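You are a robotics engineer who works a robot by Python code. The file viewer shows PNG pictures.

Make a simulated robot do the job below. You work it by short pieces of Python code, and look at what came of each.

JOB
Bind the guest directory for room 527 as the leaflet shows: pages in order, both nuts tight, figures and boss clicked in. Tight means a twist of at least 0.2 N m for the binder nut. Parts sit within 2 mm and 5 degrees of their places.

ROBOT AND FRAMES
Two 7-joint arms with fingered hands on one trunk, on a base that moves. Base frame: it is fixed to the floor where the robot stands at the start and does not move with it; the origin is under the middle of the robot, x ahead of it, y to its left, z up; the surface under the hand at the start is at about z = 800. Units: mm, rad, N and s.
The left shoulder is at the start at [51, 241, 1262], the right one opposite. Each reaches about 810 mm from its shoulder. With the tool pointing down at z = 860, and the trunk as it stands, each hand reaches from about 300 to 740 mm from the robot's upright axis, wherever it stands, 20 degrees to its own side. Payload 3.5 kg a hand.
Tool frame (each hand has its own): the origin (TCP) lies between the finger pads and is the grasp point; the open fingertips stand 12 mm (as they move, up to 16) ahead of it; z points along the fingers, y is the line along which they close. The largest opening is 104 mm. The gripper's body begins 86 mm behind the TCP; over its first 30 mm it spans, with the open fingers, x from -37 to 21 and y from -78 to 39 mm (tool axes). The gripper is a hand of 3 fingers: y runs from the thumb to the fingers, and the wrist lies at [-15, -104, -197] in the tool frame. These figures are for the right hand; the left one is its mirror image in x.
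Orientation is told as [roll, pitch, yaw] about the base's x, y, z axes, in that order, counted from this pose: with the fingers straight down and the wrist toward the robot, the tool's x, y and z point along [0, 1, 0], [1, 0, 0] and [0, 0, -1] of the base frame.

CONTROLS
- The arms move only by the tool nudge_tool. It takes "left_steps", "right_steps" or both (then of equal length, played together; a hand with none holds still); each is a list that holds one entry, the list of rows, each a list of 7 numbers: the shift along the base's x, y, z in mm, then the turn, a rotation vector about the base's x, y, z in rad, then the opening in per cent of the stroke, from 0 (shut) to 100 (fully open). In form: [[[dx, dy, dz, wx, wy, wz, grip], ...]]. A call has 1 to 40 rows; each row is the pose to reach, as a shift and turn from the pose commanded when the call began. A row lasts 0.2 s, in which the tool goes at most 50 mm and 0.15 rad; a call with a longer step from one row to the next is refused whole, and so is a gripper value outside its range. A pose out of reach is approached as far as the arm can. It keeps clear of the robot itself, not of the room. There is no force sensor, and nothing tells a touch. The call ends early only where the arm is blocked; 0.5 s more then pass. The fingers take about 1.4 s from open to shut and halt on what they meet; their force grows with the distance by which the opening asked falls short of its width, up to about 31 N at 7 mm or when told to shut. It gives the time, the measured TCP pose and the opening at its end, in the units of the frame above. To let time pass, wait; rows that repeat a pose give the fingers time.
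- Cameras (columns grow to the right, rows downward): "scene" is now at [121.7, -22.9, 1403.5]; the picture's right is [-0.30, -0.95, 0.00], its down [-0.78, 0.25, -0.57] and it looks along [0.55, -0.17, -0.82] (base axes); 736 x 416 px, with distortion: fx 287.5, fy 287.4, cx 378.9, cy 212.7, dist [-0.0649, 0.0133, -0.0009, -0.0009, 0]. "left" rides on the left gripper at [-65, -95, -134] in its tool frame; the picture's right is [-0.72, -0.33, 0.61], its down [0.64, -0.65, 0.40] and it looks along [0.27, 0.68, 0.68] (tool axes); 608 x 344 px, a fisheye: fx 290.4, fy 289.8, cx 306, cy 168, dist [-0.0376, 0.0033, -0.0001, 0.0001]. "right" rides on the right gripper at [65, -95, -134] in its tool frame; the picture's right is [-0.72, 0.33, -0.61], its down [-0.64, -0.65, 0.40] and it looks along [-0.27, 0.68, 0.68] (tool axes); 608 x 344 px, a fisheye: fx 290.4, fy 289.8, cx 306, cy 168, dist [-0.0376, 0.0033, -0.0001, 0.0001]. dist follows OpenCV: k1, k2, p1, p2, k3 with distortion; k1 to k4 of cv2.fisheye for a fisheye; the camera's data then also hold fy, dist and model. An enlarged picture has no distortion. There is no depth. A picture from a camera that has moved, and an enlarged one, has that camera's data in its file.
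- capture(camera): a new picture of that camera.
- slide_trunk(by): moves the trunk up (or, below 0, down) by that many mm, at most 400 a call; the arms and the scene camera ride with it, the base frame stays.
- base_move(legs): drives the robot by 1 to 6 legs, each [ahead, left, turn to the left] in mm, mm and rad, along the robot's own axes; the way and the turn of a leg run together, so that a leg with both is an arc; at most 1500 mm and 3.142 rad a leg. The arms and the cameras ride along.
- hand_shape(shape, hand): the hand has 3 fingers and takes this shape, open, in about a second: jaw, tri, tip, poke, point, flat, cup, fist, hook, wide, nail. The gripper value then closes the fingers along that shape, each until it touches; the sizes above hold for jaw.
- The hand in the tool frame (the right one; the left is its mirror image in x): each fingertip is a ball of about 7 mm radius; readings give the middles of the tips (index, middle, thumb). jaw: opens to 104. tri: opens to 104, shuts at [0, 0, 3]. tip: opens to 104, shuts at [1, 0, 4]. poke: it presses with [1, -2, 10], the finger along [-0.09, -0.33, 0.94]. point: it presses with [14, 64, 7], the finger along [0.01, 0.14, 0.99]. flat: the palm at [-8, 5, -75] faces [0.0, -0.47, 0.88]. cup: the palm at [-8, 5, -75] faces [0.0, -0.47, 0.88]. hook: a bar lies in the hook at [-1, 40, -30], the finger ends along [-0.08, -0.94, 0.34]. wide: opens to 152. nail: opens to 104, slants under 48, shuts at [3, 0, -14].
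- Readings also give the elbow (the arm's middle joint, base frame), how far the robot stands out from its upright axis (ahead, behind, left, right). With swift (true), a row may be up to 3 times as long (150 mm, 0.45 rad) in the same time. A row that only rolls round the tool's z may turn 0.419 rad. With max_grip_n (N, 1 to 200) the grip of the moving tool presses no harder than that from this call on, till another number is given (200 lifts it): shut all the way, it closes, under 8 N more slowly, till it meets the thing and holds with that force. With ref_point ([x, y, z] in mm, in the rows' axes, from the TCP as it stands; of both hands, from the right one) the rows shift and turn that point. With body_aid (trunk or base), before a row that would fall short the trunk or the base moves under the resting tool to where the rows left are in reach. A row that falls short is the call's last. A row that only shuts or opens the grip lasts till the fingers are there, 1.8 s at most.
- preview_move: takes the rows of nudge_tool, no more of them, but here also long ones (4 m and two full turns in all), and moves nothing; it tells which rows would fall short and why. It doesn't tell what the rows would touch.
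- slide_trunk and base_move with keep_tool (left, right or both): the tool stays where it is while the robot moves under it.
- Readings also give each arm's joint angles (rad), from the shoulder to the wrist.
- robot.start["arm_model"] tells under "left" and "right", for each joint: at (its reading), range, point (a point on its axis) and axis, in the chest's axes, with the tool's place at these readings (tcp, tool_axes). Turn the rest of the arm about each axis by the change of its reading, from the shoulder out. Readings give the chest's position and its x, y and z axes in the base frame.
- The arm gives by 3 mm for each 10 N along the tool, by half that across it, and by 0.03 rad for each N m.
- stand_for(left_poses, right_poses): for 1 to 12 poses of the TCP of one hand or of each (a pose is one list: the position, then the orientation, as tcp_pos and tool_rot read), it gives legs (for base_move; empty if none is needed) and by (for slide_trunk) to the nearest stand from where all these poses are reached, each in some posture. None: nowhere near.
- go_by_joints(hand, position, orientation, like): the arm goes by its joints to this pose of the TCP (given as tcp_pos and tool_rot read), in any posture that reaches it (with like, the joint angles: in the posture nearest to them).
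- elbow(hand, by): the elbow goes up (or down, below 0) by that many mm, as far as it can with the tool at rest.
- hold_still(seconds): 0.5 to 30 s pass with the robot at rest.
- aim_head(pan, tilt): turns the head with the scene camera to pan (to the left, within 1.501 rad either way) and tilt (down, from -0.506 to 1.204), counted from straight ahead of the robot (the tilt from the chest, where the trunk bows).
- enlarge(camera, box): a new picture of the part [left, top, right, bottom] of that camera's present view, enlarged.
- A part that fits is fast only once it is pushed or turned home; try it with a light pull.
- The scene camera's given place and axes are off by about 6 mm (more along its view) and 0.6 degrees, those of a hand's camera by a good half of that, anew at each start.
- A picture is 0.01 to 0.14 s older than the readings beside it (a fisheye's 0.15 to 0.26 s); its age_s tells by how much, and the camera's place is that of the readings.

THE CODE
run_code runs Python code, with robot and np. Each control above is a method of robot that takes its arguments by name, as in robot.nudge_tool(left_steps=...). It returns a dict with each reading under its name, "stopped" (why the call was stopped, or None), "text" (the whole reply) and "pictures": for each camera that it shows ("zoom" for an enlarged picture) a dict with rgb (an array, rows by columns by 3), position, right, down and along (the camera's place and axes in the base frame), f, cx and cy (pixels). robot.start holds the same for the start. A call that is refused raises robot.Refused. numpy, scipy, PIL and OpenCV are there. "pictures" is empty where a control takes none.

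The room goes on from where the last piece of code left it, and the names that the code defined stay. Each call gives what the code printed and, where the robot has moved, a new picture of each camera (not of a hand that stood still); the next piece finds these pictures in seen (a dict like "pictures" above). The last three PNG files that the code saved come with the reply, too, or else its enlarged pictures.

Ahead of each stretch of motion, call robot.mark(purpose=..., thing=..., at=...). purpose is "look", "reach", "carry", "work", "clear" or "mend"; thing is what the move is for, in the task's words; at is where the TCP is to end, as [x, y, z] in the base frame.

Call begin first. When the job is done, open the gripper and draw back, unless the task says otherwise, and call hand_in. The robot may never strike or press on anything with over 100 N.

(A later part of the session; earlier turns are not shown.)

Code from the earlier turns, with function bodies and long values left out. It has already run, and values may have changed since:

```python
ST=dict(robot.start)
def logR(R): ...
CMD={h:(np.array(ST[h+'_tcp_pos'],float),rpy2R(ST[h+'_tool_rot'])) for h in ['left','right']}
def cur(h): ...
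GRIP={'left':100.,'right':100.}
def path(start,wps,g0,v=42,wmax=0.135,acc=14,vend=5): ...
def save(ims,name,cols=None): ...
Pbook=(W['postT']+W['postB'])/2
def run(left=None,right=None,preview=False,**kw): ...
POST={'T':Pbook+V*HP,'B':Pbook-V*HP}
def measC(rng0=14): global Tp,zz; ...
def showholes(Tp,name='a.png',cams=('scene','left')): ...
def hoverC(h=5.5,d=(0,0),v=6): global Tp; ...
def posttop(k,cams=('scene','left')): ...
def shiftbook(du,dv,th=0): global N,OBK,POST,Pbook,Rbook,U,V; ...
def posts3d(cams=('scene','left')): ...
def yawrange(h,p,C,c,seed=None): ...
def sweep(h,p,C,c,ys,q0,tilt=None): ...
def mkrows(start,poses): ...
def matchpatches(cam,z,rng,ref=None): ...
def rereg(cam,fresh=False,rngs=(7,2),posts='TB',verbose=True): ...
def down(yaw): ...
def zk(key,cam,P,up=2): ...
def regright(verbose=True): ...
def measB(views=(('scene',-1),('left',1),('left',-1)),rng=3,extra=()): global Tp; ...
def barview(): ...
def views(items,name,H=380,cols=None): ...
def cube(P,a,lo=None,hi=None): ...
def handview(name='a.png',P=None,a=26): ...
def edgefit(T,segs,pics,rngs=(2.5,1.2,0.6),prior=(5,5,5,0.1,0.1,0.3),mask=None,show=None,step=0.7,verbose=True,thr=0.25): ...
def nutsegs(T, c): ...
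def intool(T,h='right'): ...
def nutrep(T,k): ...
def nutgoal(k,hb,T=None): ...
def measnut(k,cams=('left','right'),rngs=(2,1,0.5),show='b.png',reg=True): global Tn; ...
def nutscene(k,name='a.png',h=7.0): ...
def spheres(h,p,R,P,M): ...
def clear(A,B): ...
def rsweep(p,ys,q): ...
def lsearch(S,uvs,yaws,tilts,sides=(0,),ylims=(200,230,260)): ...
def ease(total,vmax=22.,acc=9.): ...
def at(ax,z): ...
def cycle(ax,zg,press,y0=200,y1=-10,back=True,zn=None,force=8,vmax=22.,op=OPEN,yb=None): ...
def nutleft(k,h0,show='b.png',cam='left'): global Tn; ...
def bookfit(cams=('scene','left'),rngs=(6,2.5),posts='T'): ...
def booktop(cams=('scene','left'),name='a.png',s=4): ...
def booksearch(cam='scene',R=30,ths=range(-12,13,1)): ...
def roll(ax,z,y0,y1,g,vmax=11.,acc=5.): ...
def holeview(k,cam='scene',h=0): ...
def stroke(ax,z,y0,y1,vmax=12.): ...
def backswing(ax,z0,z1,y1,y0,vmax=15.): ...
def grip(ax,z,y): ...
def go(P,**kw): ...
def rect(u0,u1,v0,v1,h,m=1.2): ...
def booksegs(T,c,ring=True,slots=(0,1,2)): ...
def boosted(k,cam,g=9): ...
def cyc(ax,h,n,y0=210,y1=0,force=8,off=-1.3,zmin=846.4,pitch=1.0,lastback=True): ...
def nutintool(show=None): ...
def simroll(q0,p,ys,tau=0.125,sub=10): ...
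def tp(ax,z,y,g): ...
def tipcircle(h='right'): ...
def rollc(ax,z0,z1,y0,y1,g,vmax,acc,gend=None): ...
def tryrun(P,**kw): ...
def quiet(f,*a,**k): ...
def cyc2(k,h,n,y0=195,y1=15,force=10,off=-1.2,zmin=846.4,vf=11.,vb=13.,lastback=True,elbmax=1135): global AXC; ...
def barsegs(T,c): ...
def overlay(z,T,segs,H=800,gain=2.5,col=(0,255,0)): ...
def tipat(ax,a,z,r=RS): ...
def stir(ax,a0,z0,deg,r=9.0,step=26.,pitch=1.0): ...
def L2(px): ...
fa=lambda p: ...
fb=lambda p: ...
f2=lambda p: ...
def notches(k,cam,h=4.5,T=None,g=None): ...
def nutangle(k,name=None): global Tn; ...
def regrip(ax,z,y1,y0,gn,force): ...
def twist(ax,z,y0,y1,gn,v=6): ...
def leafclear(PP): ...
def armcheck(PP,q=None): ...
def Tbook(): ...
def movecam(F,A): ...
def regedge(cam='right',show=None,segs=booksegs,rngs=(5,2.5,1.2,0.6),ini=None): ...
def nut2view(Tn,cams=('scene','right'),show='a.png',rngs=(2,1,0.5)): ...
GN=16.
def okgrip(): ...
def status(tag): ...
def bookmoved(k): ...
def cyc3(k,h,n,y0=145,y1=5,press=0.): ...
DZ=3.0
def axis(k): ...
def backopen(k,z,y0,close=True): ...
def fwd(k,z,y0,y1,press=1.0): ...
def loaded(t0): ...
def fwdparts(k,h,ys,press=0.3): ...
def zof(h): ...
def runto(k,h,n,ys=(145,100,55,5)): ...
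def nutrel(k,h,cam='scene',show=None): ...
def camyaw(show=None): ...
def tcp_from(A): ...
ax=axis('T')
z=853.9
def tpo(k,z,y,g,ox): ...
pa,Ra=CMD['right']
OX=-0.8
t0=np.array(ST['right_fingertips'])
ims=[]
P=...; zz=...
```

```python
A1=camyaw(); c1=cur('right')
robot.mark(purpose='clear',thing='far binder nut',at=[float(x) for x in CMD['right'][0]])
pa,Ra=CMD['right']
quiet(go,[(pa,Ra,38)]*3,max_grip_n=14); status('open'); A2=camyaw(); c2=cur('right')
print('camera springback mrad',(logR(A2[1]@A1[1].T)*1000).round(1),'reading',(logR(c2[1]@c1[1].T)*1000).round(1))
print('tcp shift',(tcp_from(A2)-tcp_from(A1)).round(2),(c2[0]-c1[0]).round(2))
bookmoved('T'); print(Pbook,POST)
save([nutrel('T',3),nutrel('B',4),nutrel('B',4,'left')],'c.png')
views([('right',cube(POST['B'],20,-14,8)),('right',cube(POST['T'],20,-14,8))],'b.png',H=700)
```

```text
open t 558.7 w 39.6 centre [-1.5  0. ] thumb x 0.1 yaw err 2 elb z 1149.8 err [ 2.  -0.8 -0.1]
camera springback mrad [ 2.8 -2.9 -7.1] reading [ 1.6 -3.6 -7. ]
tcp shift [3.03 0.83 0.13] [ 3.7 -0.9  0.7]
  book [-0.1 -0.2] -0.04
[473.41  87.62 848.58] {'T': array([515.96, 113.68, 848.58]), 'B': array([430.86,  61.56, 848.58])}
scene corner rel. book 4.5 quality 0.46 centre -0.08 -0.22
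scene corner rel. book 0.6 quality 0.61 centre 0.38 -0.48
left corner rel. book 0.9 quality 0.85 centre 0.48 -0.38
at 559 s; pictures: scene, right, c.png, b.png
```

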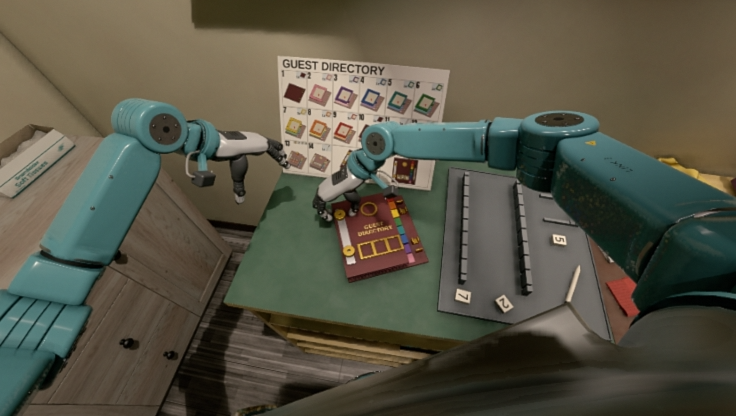

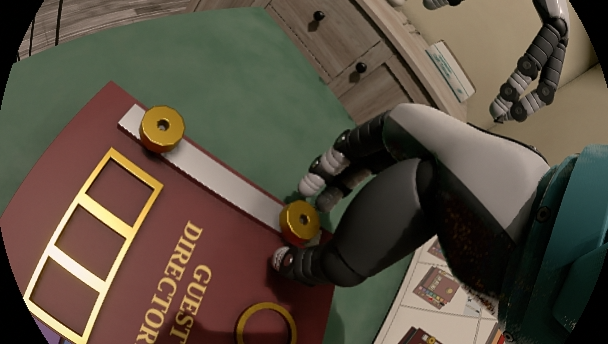

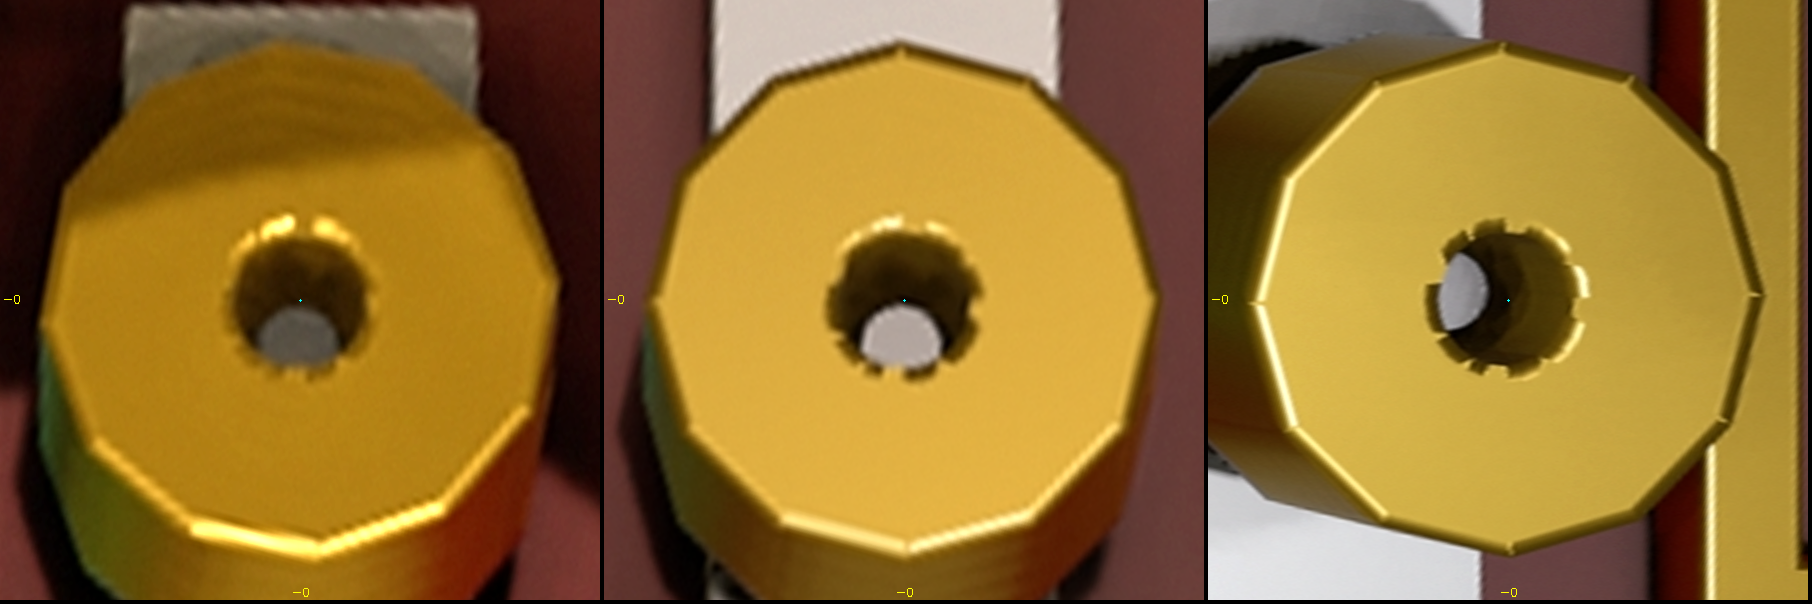

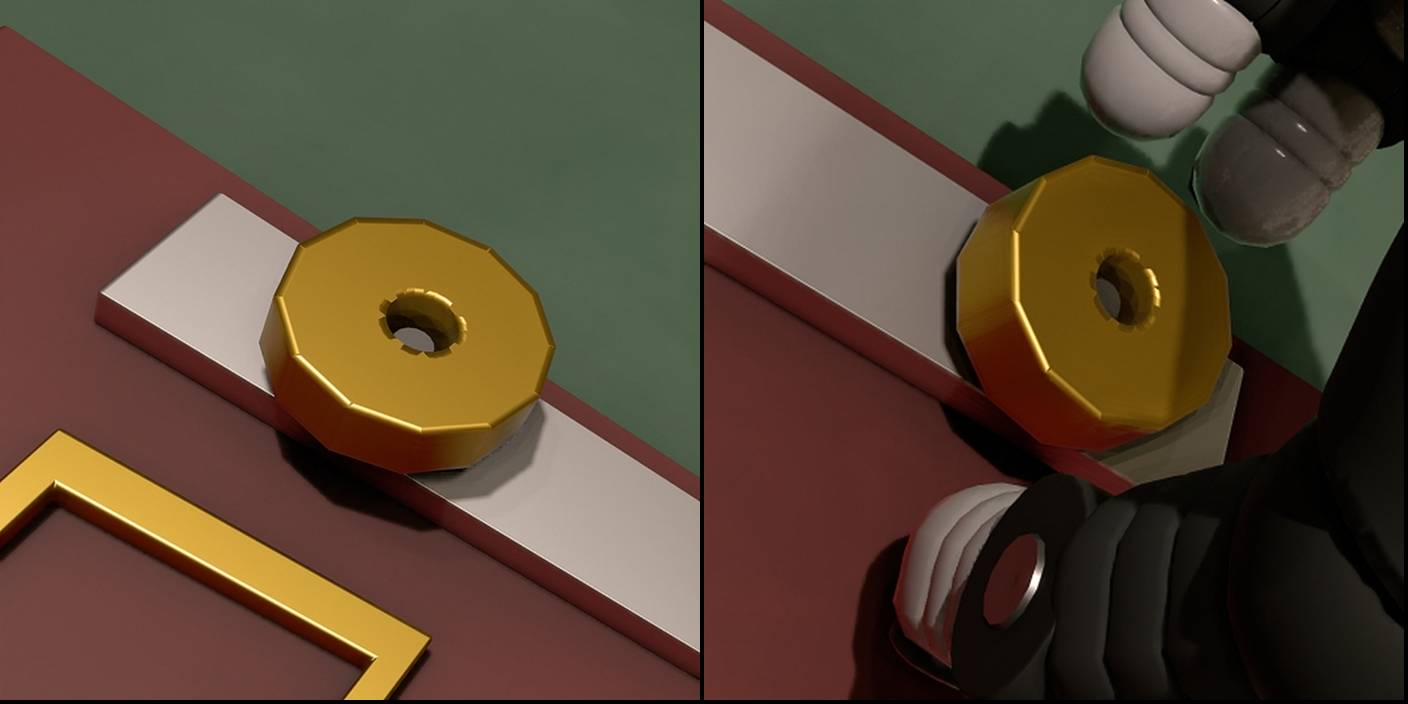

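```python
axB=axis('B'); z=zof(4.1)
p0=CMD['right'][0]; pB,RB,_=tp(axB,z,178,33)
W_=[dict(p=at(p0,872),R=down(118),g=38,r=8),dict(p=at(pB,872),R=RB,g=36,r=8),dict(p=pB,R=RB,g=33,v=7)]
P=path(CMD['right'],W_,GRIP['right'],v=30); P+=[P[-1]]
print(len(P)); armcheck(P); PP=P+rollc(axB,z,z,178,10,16,9,4.5); armcheck(PP)
run(right=mkrows(CMD['right'],P),preview=True)
```

```text
13
left clear 63 leaflet 144 ik err 0.0 max joint speed 0.6 min|q6| 0.76 q end [ 1.25  0.28 -1.62  1.15  1.94 -1.34 -1.76] elbow [ 496. -187. 1144.]
left clear 63 leaflet 144 ik err 0.0 max joint speed 1.7 min|q6| 0.59 q end [ 0.78  0.27 -1.35  1.83  0.1  -1.84  1.7 ] elbow [ 431. -229. 1037.]
13 rows; every row is in reach
at 559 s; pictures: scene
```

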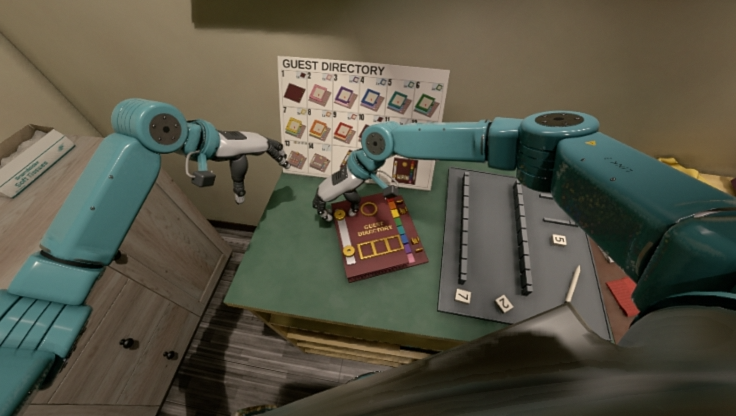

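```python
robot.mark(purpose='reach',thing='near binder nut',at=[float(x) for x in pB])
quiet(go,P,max_grip_n=14); status('open'); im=nutangle('B'); nutintool(); save([im],'c.png')
```

```text
open t 561.7 w 35.0 centre [-3.6  0.6] thumb x 0.1 yaw err 0 elb z 1143.5 err [1.6 0.1 0. ]
corner rel. book 0.5 quality 0.6 nut in tool [ 0.6 -0.   2.6]
edgefit n [134] inl 0.81 med 0.048
in tool [0.14 0.57 3.38] tilt(deg) about tool x,y [-0.49 -0.07] corner dir -27.3
at 562 s; pictures: scene, right, c.png
```

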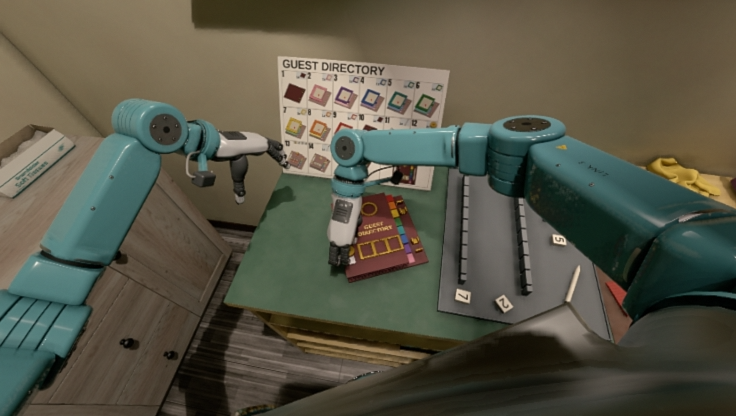

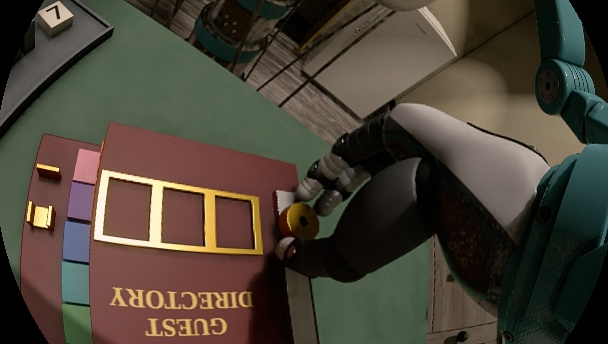

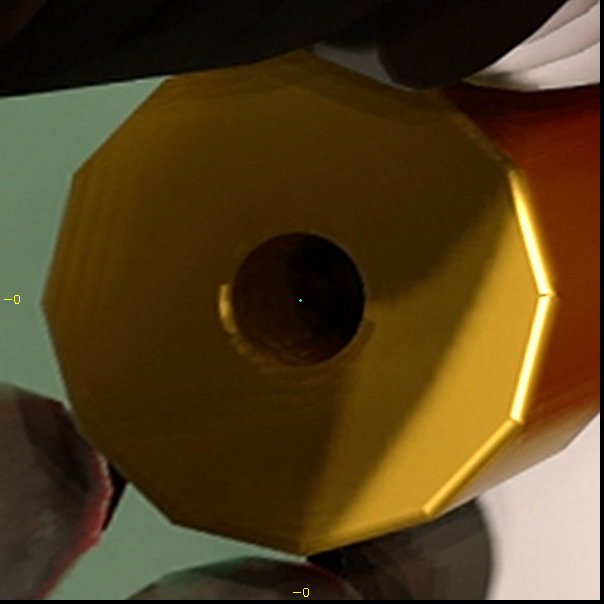

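```python
robot.mark(purpose='work',thing='near binder nut',at=[float(x) for x in pB])
z=855.4
quiet(go,[tp(axB,z,178,GN)]*4,max_grip_n=14); status('grip'); t0=np.array(ST['right_fingertips']); print(t0)
if okgrip():
    P=rollc(axB,z,z-0.2,178,158,GN,8,4); quiet(go,P+[P[-1]]); status('turn'); loaded(t0); bookmoved('B'); save([nutangle('B')],'c.png')
```

```text
grip t 563.5 w 19.1 centre [-1.2  0.7] thumb x 0.5 yaw err -2 elb z 1143.2 err [1.5 0.  0.1]
[[  7.4  16.1   3.4]
 [-11.3  15.2   3.9]
 [  0.5 -16.9   3.9]]
turn t 564.7 w 19.2 centre [-1.5  0.7] thumb x -0.3 yaw err -3 elb z 1139.7 err [ 1.3 -1.5 -0.9]
   dx tips [ 0.   0.6 -0.8] dy [ 0.   0.7 -0.1]
  book [-0.3  0.2] 0.16
corner rel. book 16.8 quality 0.75 nut in tool [-1.3  0.8  1.2]
at 565 s; pictures: scene, right, c.png
```

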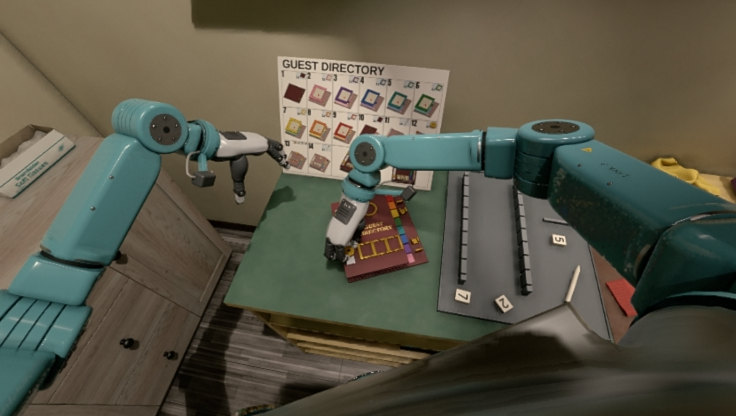

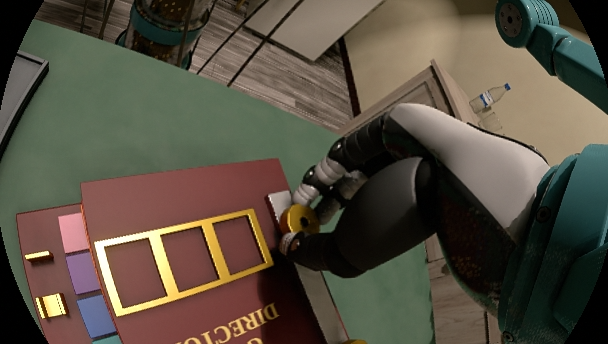

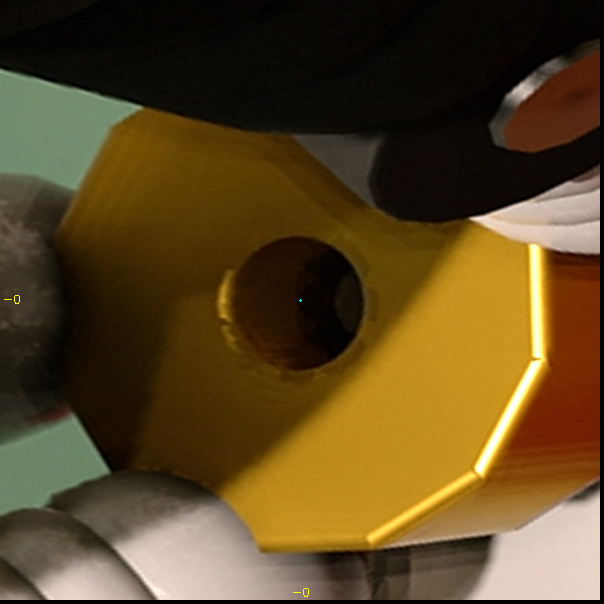

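```python
def zof(h): return max(848.6+h+DZ,855.3)
def fwdparts(k,h,ys,press=0.3):
    t0=np.array(ST['right_fingertips'])
    for a,b in zip(ys[:-1],ys[1:]):
        dh=(a-b)/360; P=rollc(axis(k),zof(h)-press,zof(h-dh)-press,a,b,GN,8,4.5); quiet(go,P); h-=dh; status('turn to %g h %.2f'%(b,h))
        if loaded(t0): return h,b,True
    return h,b,False
h,y,hit=fwdparts('B',3.95,[158,85,15])
if not hit:
    backopen('B',zof(h),178); status('grip'); mv=bookmoved('B'); save([nutangle('B')],'c.png')
    if okgrip() and not mv:
        h,y,hit=fwdparts('B',h,[178,110,60,25])
print(h,y,hit); handview('b.png'); bookmoved('B')
```

```text
turn to 85 h 3.75 t 567.0 w 19.7 centre [-2.4 -0.1] thumb x -0.3 yaw err -3 elb z 1118.2 err [ 0.3 -0.  -0.6]
   dx tips [-1.7  0.5  0. ] dy [-1.2 -0.8  0. ]
turn to 15 h 3.55 t 569.5 w 19.6 centre [-2.4 -0.1] thumb x -0.3 yaw err -1 elb z 1033.7 err [ 0.3 -0.4  1.5]
   dx tips [-1.7  0.5  0. ] dy [-1.2 -0.8  0. ]
grip t 576.3 w 20.3 centre [-0.6  0.5] thumb x -0.4 yaw err 1 elb z 1150.2 err [ 0.4  0.6 -0.3]
  book [ 0.2 -0.3] -0.05
corner rel. book 26.2 quality 0.54 nut in tool [ 0.6 -0.3  1.9]
turn to 110 h 3.36 t 578.8 w 20.5 centre [-1.4 -0.3] thumb x 1.4 yaw err 3 elb z 1164.5 err [ 0.4  0.5 -0.4]
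   dx tips [-1.9  0.2  1.8] dy [-1.3 -1.3  0.4]
turn to 60 h 3.23 t 580.8 w 20.6 centre [-1.4 -0.3] thumb x 1.4 yaw err 0 elb z 1092.2 err [ 0.1 -0.  -0.2]
   dx tips [-1.9  0.2  1.8] dy [-1.3 -1.3  0.4]
turn to 25 h 3.13 t 582.5 w 20.1 centre [-0.8  0. ] thumb x -0.1 yaw err -1 elb z 1050.8 err [ 1.4 -0.7 -0.1]
   dx tips [-1.1  0.2  0.3] dy [-1.  -1.3  0.5]
3.1277777777777778 25 False
  book [0.2 0.4] -0.1
at 582 s; pictures: scene, right, c.png, b.png
```

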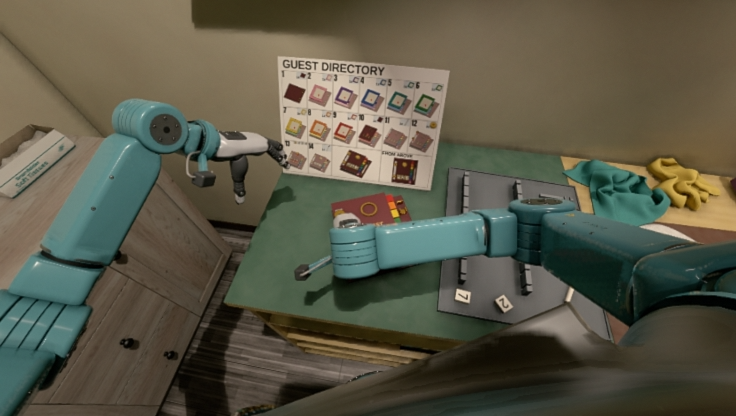

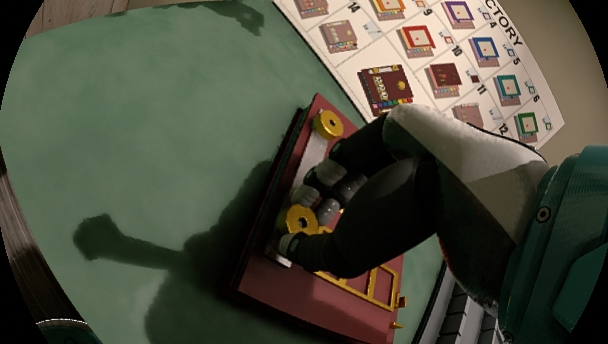

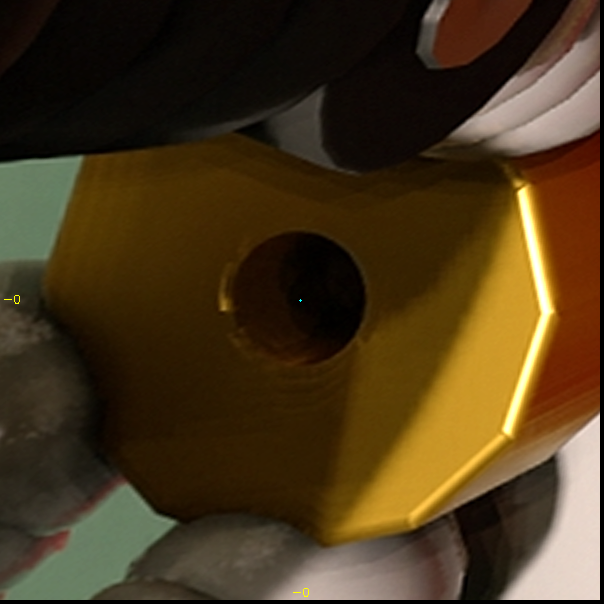

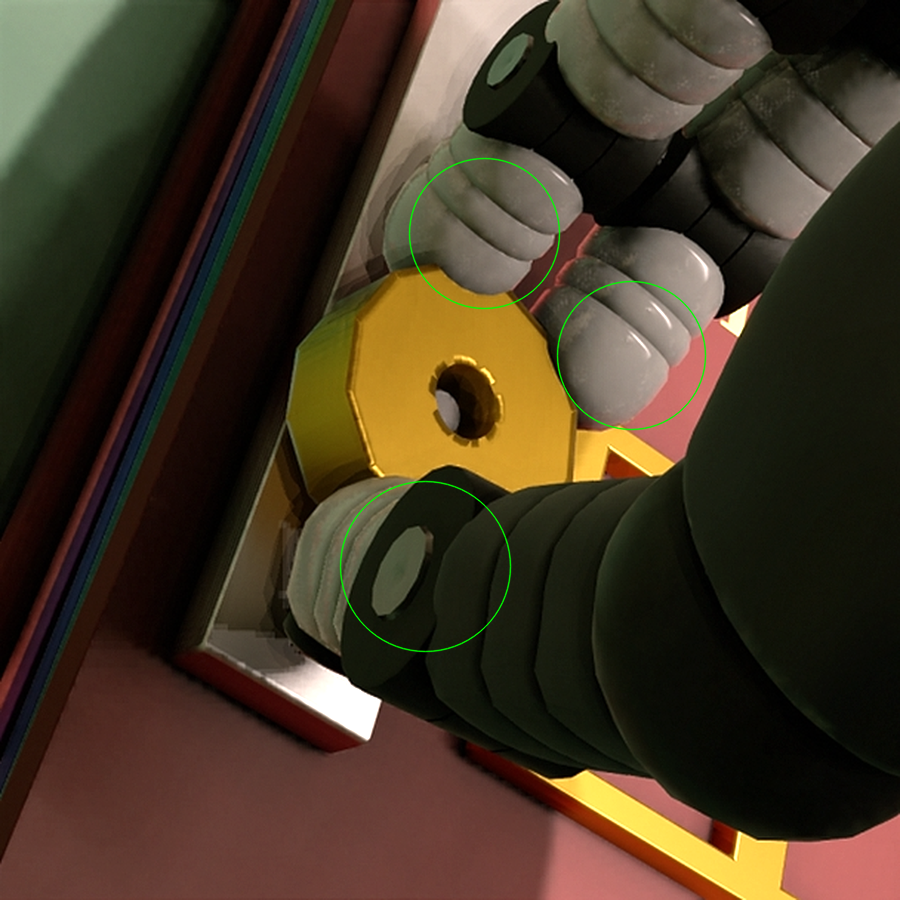

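```python
backopen('B',855.0,165,close=False); status('open'); bookmoved('B'); ims=[nutangle('B')]
z=854.2; OX=-0.3
quiet(go,[tpo('B',z,165,33,OX)]+[tpo('B',z,165,12.5,OX)]*5,max_grip_n=28); status('grip'); t0=np.array(ST['right_fingertips']); print(t0)
ims.append(nutangle('B'))
def twists(k,z,steps,g,OX,ims):
    for a,b in steps:
        P=[tpo(k,z,a+x,g,OX) for x in ease(b-a,6,3)]
        quiet(go,P+[P[-1]]); status('twist %g'%b); loaded(t0); mv=bookmoved(k)
        ims.append(nutangle(k))
        e=logR(cur('right')[1]@CMD['right'][1].T)[2]*1000
        if mv or not okgrip() or e>16 or cur('right')[0][2]-z>2.: print('halt'); break
if okgrip() and cur('right')[0][2]-z<1.: twists('B',z,((165,145),(145,130)),12.5,OX,ims)
save([i[::2,::2] for i in ims],'c.png')
```

```text
open t 587.6 w 33.8 centre [-3.   0.1] thumb x -0.1 yaw err 5 elb z 1155.8 err [ 1.5 -0.  -0.9]
  book [-0.  -0.3] 0.07
corner rel. book 25.9 quality 0.67 nut in tool [ 0.8 -1.2  1. ]
grip t 589.7 w 16.6 centre [1.9 0.1] thumb x 0.2 yaw err 3 elb z 1157.3 err [ 1.1 -0.6 -0.8]
[[  6.4  16.7   3.7]
 [-10.3  12.3   4.3]
 [  0.2 -17.1   2.8]]
corner rel. book 26.2 quality 0.72 nut in tool [0.3 1.2 0.3]
twist 145 t 591.0 w 16.3 centre [-1.1 -0.2] thumb x -1.3 yaw err 2 elb z 1154.2 err [ 0.8 -0.8 -1. ]
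   dx tips [-0.6 -1.4 -1.5] dy [-1.4  0.8 -0.1]
  book [-0.   0.2] 0.02
corner rel. book 8.3 quality 0.75 nut in tool [1.4 0.1 0.1]
twist 130 t 592.3 w 15.8 centre [-0.1 -0.6] thumb x -0.5 yaw err 2 elb z 1168.2 err [ 0.9 -0.7 -0.6]
   dx tips [-0.6 -0.5 -0.7] dy [-1.4  0.2 -0.4]
  book [-0.1 -0.2] -0.14
corner rel. book 23.8 quality 0.72 nut in tool [0.8 0.9 0.5]
at 595 s; pictures: scene, right, c.png
```

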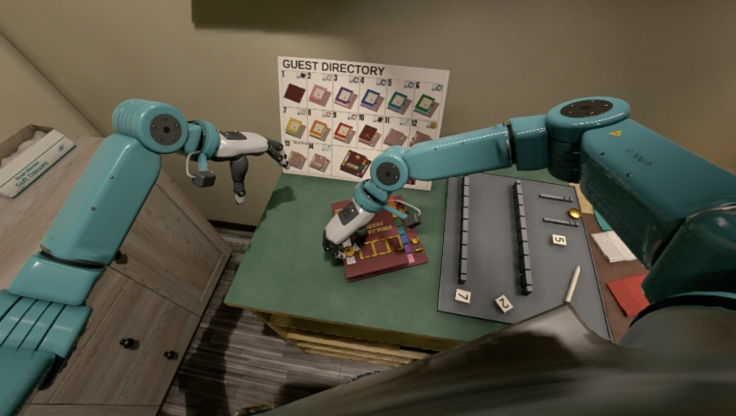

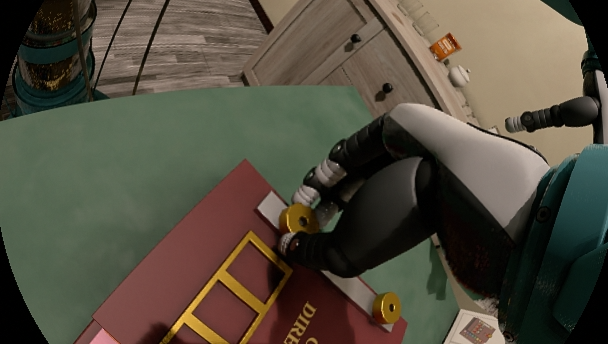

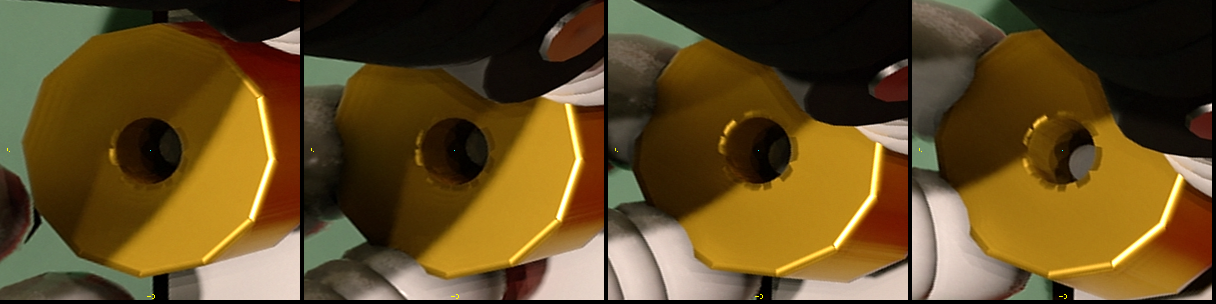

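```python
ims=[]
twists('B',z,((130,120),(120,112),(112,104)),12.5,OX,ims)
save(ims,'c.png')
```

```text
twist 120 t 596.7 w 16.5 centre [ 0.5 -0.4] thumb x -0.5 yaw err 3 elb z 1176.5 err [ 1.2 -0.6 -1. ]
   dx tips [ 0.1 -0.5 -0.7] dy [-1.   0.2 -0.4]
  book [ 0.  -0.3] 0.16
corner rel. book 12.3 quality 0.72 nut in tool [ 3.  -1.   0.1]
twist 112 t 602.4 w 16.6 centre [-0.3 -0.6] thumb x -2.2 yaw err 1 elb z 1184.6 err [ 0.9 -0.8 -0.8]
   dx tips [ 0.8 -0.7 -2.4] dy [-1.9  0.5 -0.5]
  book [-0.1 -0. ] -0.06
corner rel. book 10.5 quality 0.69 nut in tool [ 0.6 -0.6  0.3]
twist 104 t 603.4 w 16.5 centre [-1.4 -0.1] thumb x 0.2 yaw err 2 elb z 1173.0 err [ 1.3 -0.5 -0.8]
   dx tips [ 0.8 -1.7  0. ] dy [-1.9  1.1 -0.1]
  book [0. 0.] 0.1
corner rel. book 30.0 quality 0.58 nut in tool [0.9 0.1 0.3]
at 603 s; pictures: scene, right, c.png
```

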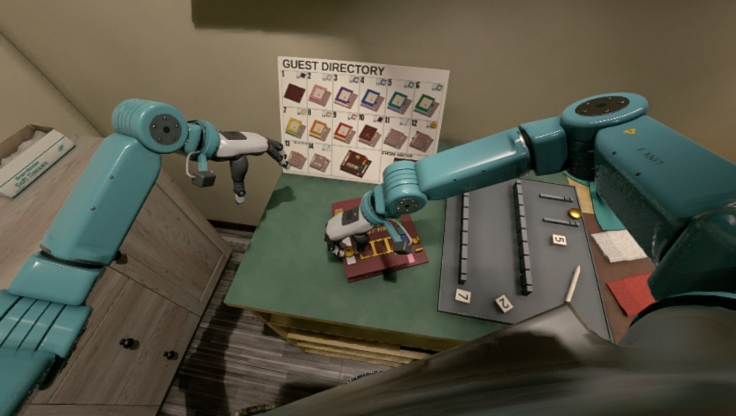

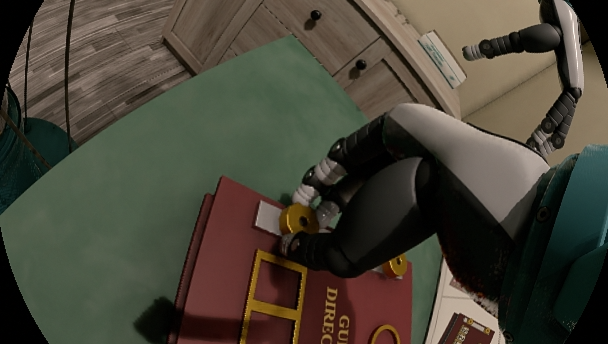

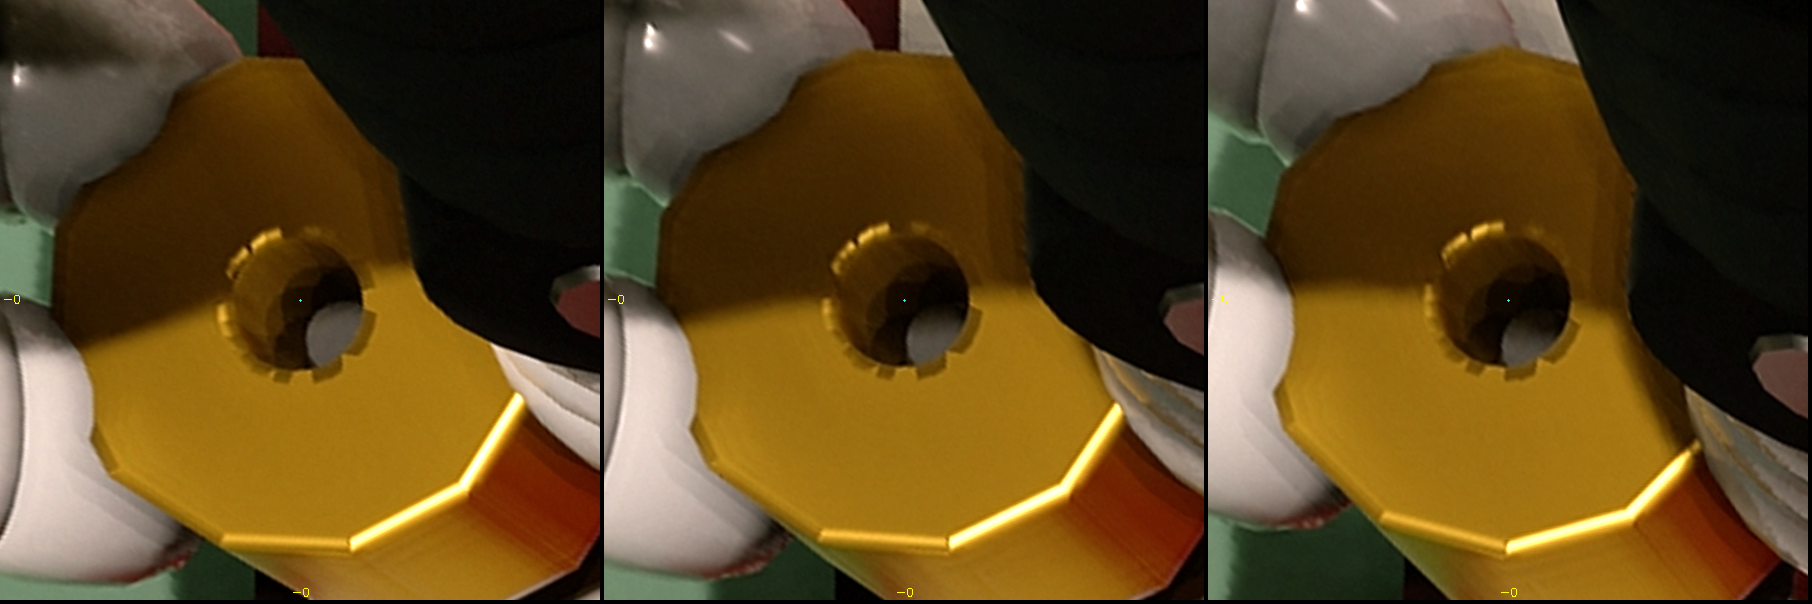

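```python
ims=[]
twists('B',z,((104,88),),12.5,OX,ims)
ims.append(holeview('B','scene',3)[100:700,50:650]); ims.append(holeview('B','left',3)[100:700,50:650])
save(ims,'c.png'); print(ST['right_joint angles'])
```

```text
twist 88 t 604.7 w 16.6 centre [-2.1 -0.4] thumb x 0.2 yaw err 2 elb z 1142.5 err [ 1.4 -0.7 -0.8]
   dx tips [-0.4 -1.7  0. ] dy [-2.2  1.1 -0.1]
  book [0.1 0. ] -0.08
corner rel. book 13.7 quality 0.42 nut in tool [ 2.4 -2.3  0.3]
scene parallax [0.03 0.53]
left parallax [ 0.68 -0.1 ]
[1.18, 0.635, -1.721, 1.883, 0.677, -0.731, 0.625]
at 605 s; pictures: scene, right, c.png
```

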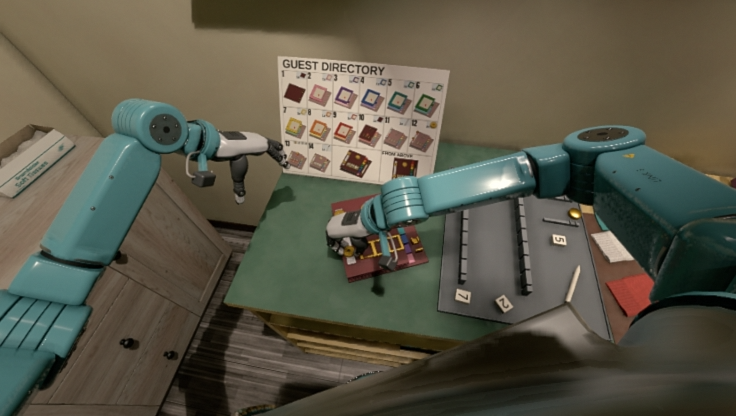

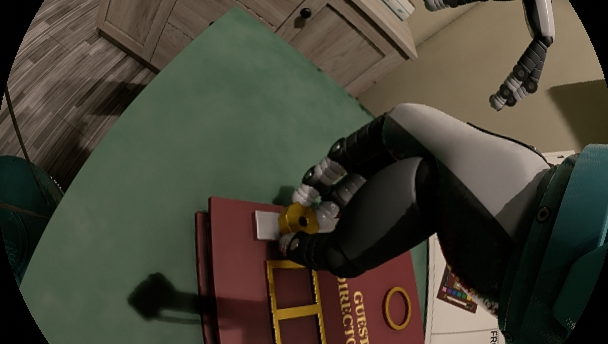

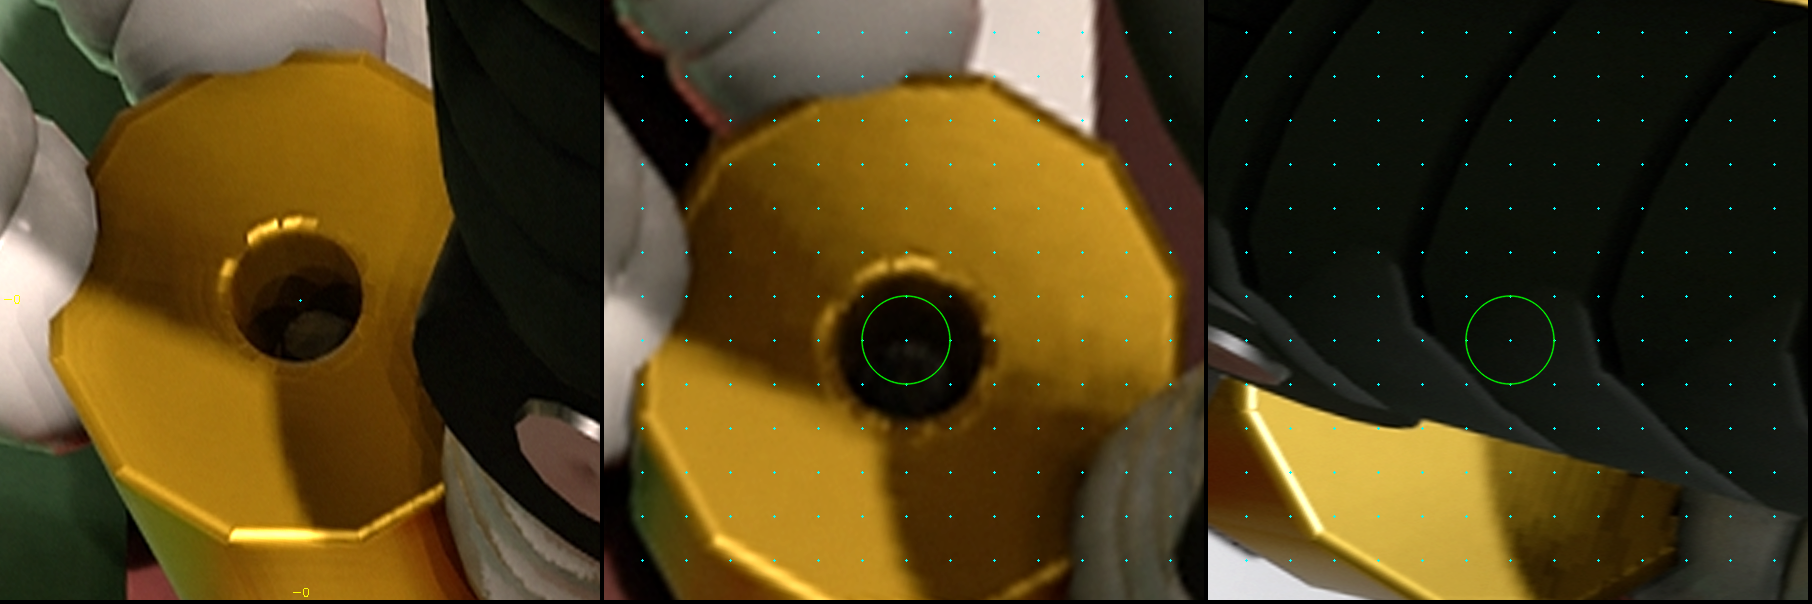

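```python
pa,Ra=CMD['right']; z=854.2
P=[(pa,Ra,32),(pa+[0,0,1],Ra,34),(pa+[0,0,1.5],Ra,34)]+[tpo('B',z+1.5,88+a,34,OX) for a in ease(72,11,5)]+[tpo('B',z,160,33,OX)]*2+[tpo('B',z,160,12.5,OX)]*5
quiet(go,P,max_grip_n=28); status('grip'); t0=np.array(ST['right_fingertips']); print(t0); bookmoved('B')
ims=[nutangle('B')]
def twists(k,z,steps,g,OX,ims,lim=16):
    for a,b in steps:
        P=[tpo(k,z,a+x,g,OX) for x in ease(b-a,6,3)]
        quiet(go,P+[P[-1]]); status('twist %g'%b); loaded(t0); mv=bookmoved(k)
        ims.append(nutangle(k))
        e=logR(cur('right')[1]@CMD['right'][1].T)[2]*1000
        if mv or not okgrip() or e>lim or cur('right')[0][2]-z>2.: print('halt'); break
if okgrip() and cur('right')[0][2]-z<1.: twists('B',z,((160,138),(138,118)),12.5,OX,ims,lim=7)
save(ims,'c.png')
```

```text
grip t 610.2 w 17.0 centre [-0.7  0.9] thumb x 1.1 yaw err -2 elb z 1162.9 err [ 1.4  0.5 -1. ]
[[  7.6  15.8   4.1]
 [-11.   14.5   2.9]
 [  1.1 -16.1   2.1]]
  book [-0.2  0. ] 0.06
corner rel. book 16.2 quality 0.69 nut in tool [1.2 1.9 0.1]
twist 138 t 612.1 w 17.2 centre [-3.   1.3] thumb x -1.3 yaw err 1 elb z 1170.9 err [-0.8 -1.3 -0.8]
   dx tips [-0.8 -1.6 -2.4] dy [-0.5  1.   0.4]
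  book [0. 0.] -0.01
corner rel. book 1.0 quality 0.75 nut in tool [-1.4 -0.2  0.3]
twist 118 t 613.8 w 17.9 centre [-1.3  0.3] thumb x -0.5 yaw err 10 elb z 1195.4 err [-0.1 -0.3 -1.4]
   dx tips [-1.4  0.2 -1.6] dy [-0.5 -0.4 -0.4]
  book [0.2 1.1] -0.33
corner rel. book 13.1 quality 0.7 nut in tool [-0.8 -1.4 -0.3]
halt
at 614 s; pictures: scene, right, c.png
```

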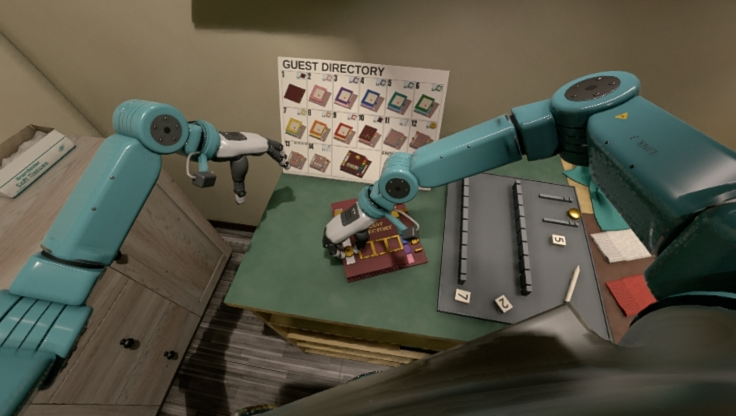

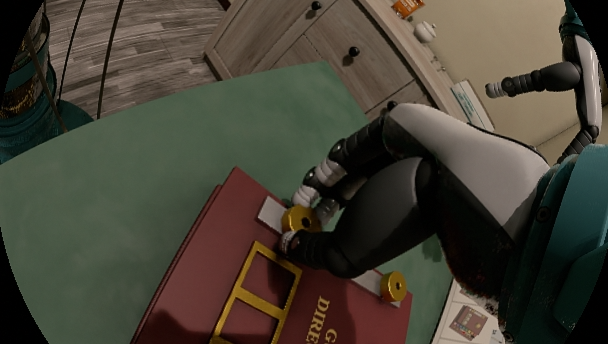

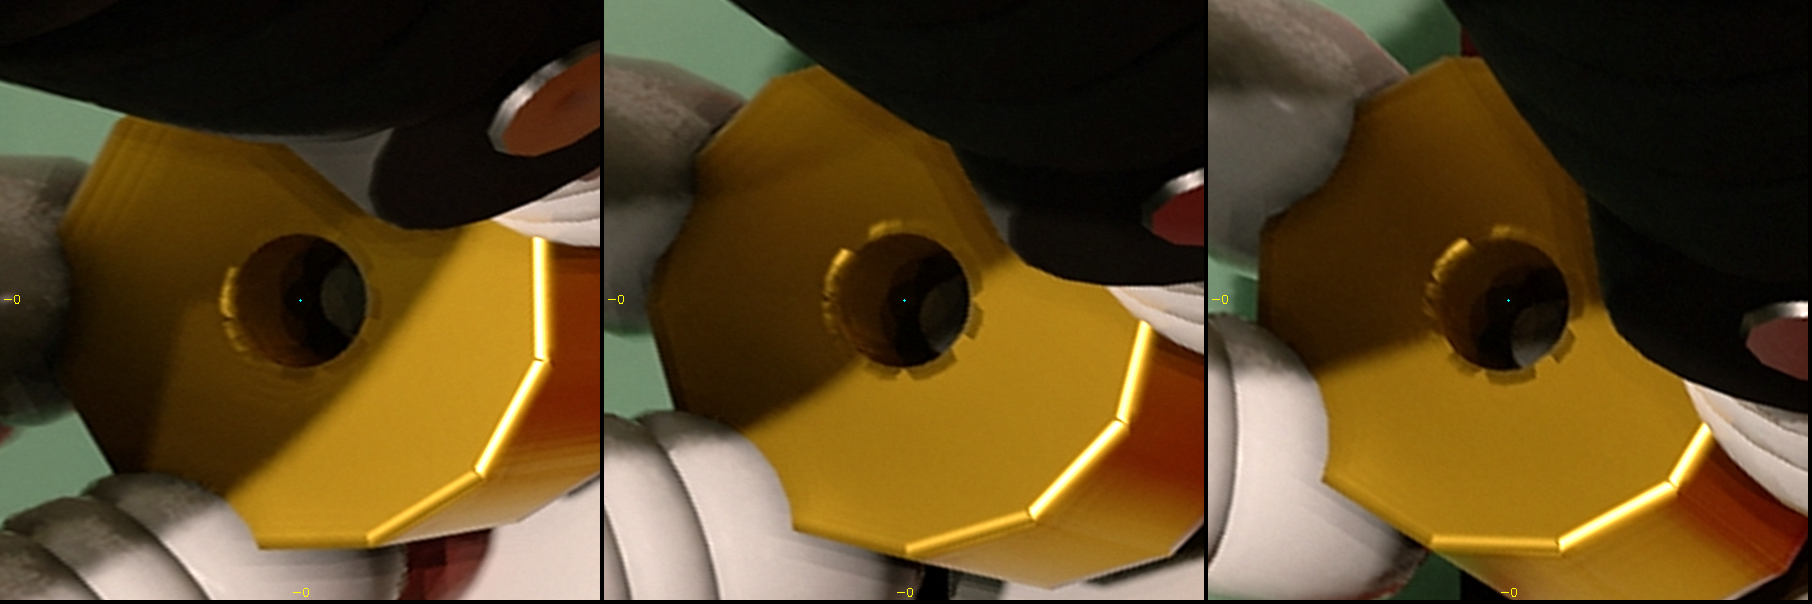

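```python
ims=[]
twists('B',z,((118,111),(111,104)),12.5,OX,ims,lim=17)
save(ims,'c.png'); print(ST['right_joint angles'])
```

```text
twist 111 t 614.8 w 17.2 centre [-2.5  0.9] thumb x -0.4 yaw err 5 elb z 1201.6 err [-0.8  0.2 -1.9]
   dx tips [-1.3 -1.  -1.5] dy [-1.  -0.2  0.7]
  book [0.5 0.7] -0.11
corner rel. book 10.2 quality 0.68 nut in tool [-0.4 -3.  -0.8]
twist 104 t 615.8 w 16.9 centre [-1.9  0.8] thumb x -0.4 yaw err 8 elb z 1193.4 err [-1.2 -0.4  0.2]
   dx tips [-1.3  0.5 -1.5] dy [-1.   0.1  0.7]
  book [0.7 0.7] -0.28
corner rel. book 5.4 quality 0.61 nut in tool [-1.2 -0.4  1.3]
[1.436, 0.569, -2.012, 1.785, 1.054, -0.447, 0.262]
at 616 s; pictures: scene, right, c.png
```

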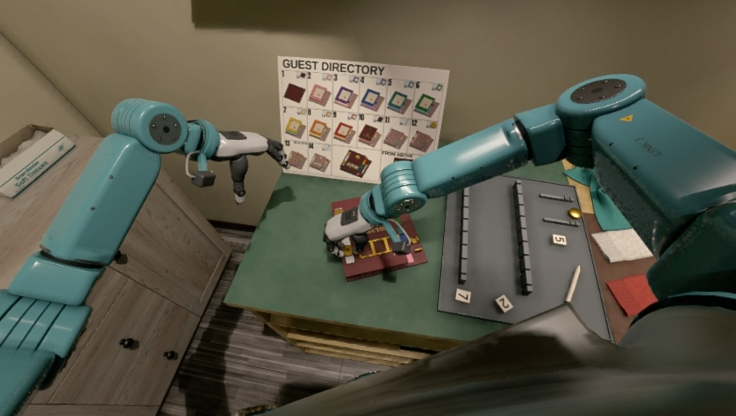

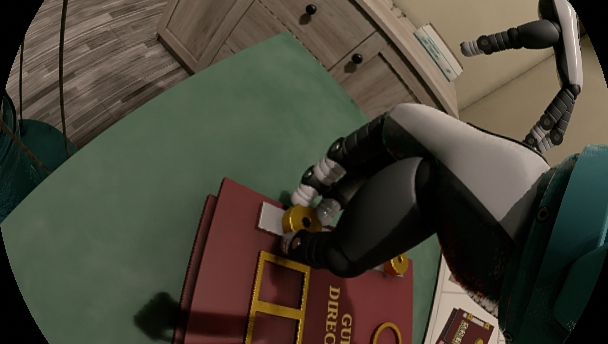

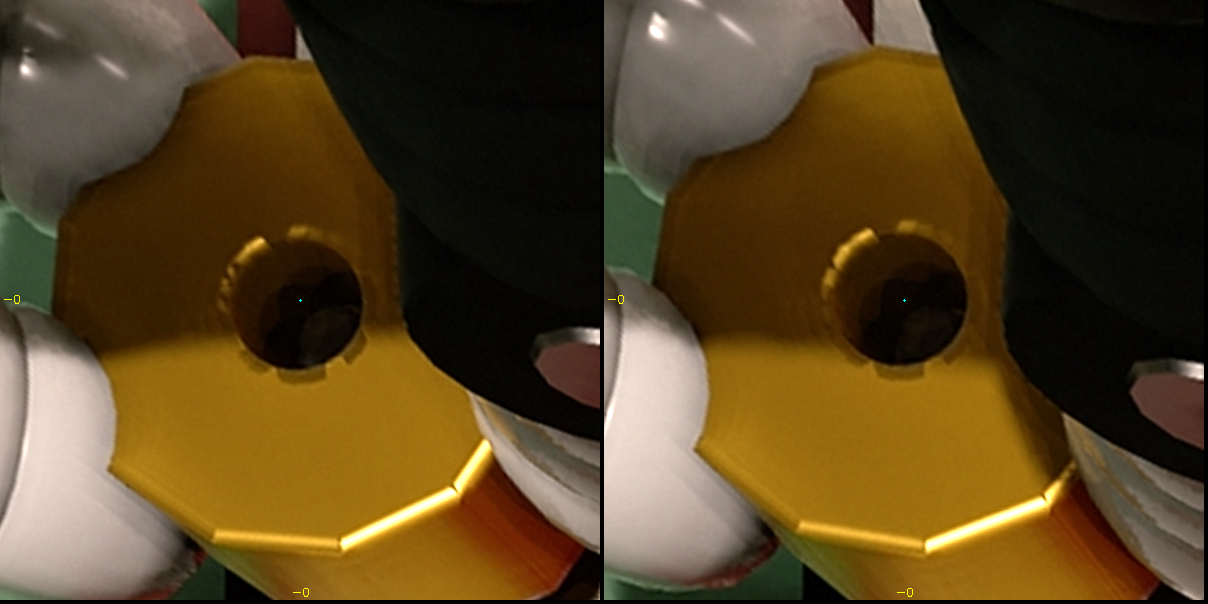

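```python
ims=[]; z=853.8
twists('B',z,((104,97),(97,90)),12.5,OX,ims,lim=17)
save(ims,'c.png'); print(ST['right_joint angles'])
```

```text
twist 97 t 616.7 w 16.9 centre [-3.6  0.2] thumb x 1.3 yaw err 10 elb z 1171.1 err [-1.4  0.5  0.2]
   dx tips [-2.1 -1.2  0.2] dy [-1.4  0.2  0.1]
  book [0.5 0.8] -0.17
corner rel. book 26.6 quality 0.55 nut in tool [-1.2 -1.1  0.9]
twist 90 t 617.7 w 17.1 centre [-1.7  0.9] thumb x 0.3 yaw err 10 elb z 1157.6 err [-2.   0.2  0. ]
   dx tips [-0.3 -0.1 -0.8] dy [-0.7  0.3  0.4]
  book [0.9 0.5] -0.33
corner rel. book 24.5 quality 0.48 nut in tool [-2.8 -2.1  0.7]
[1.278, 0.611, -1.831, 1.859, 0.723, -0.654, 0.635]
at 618 s; pictures: scene, right, c.png
```

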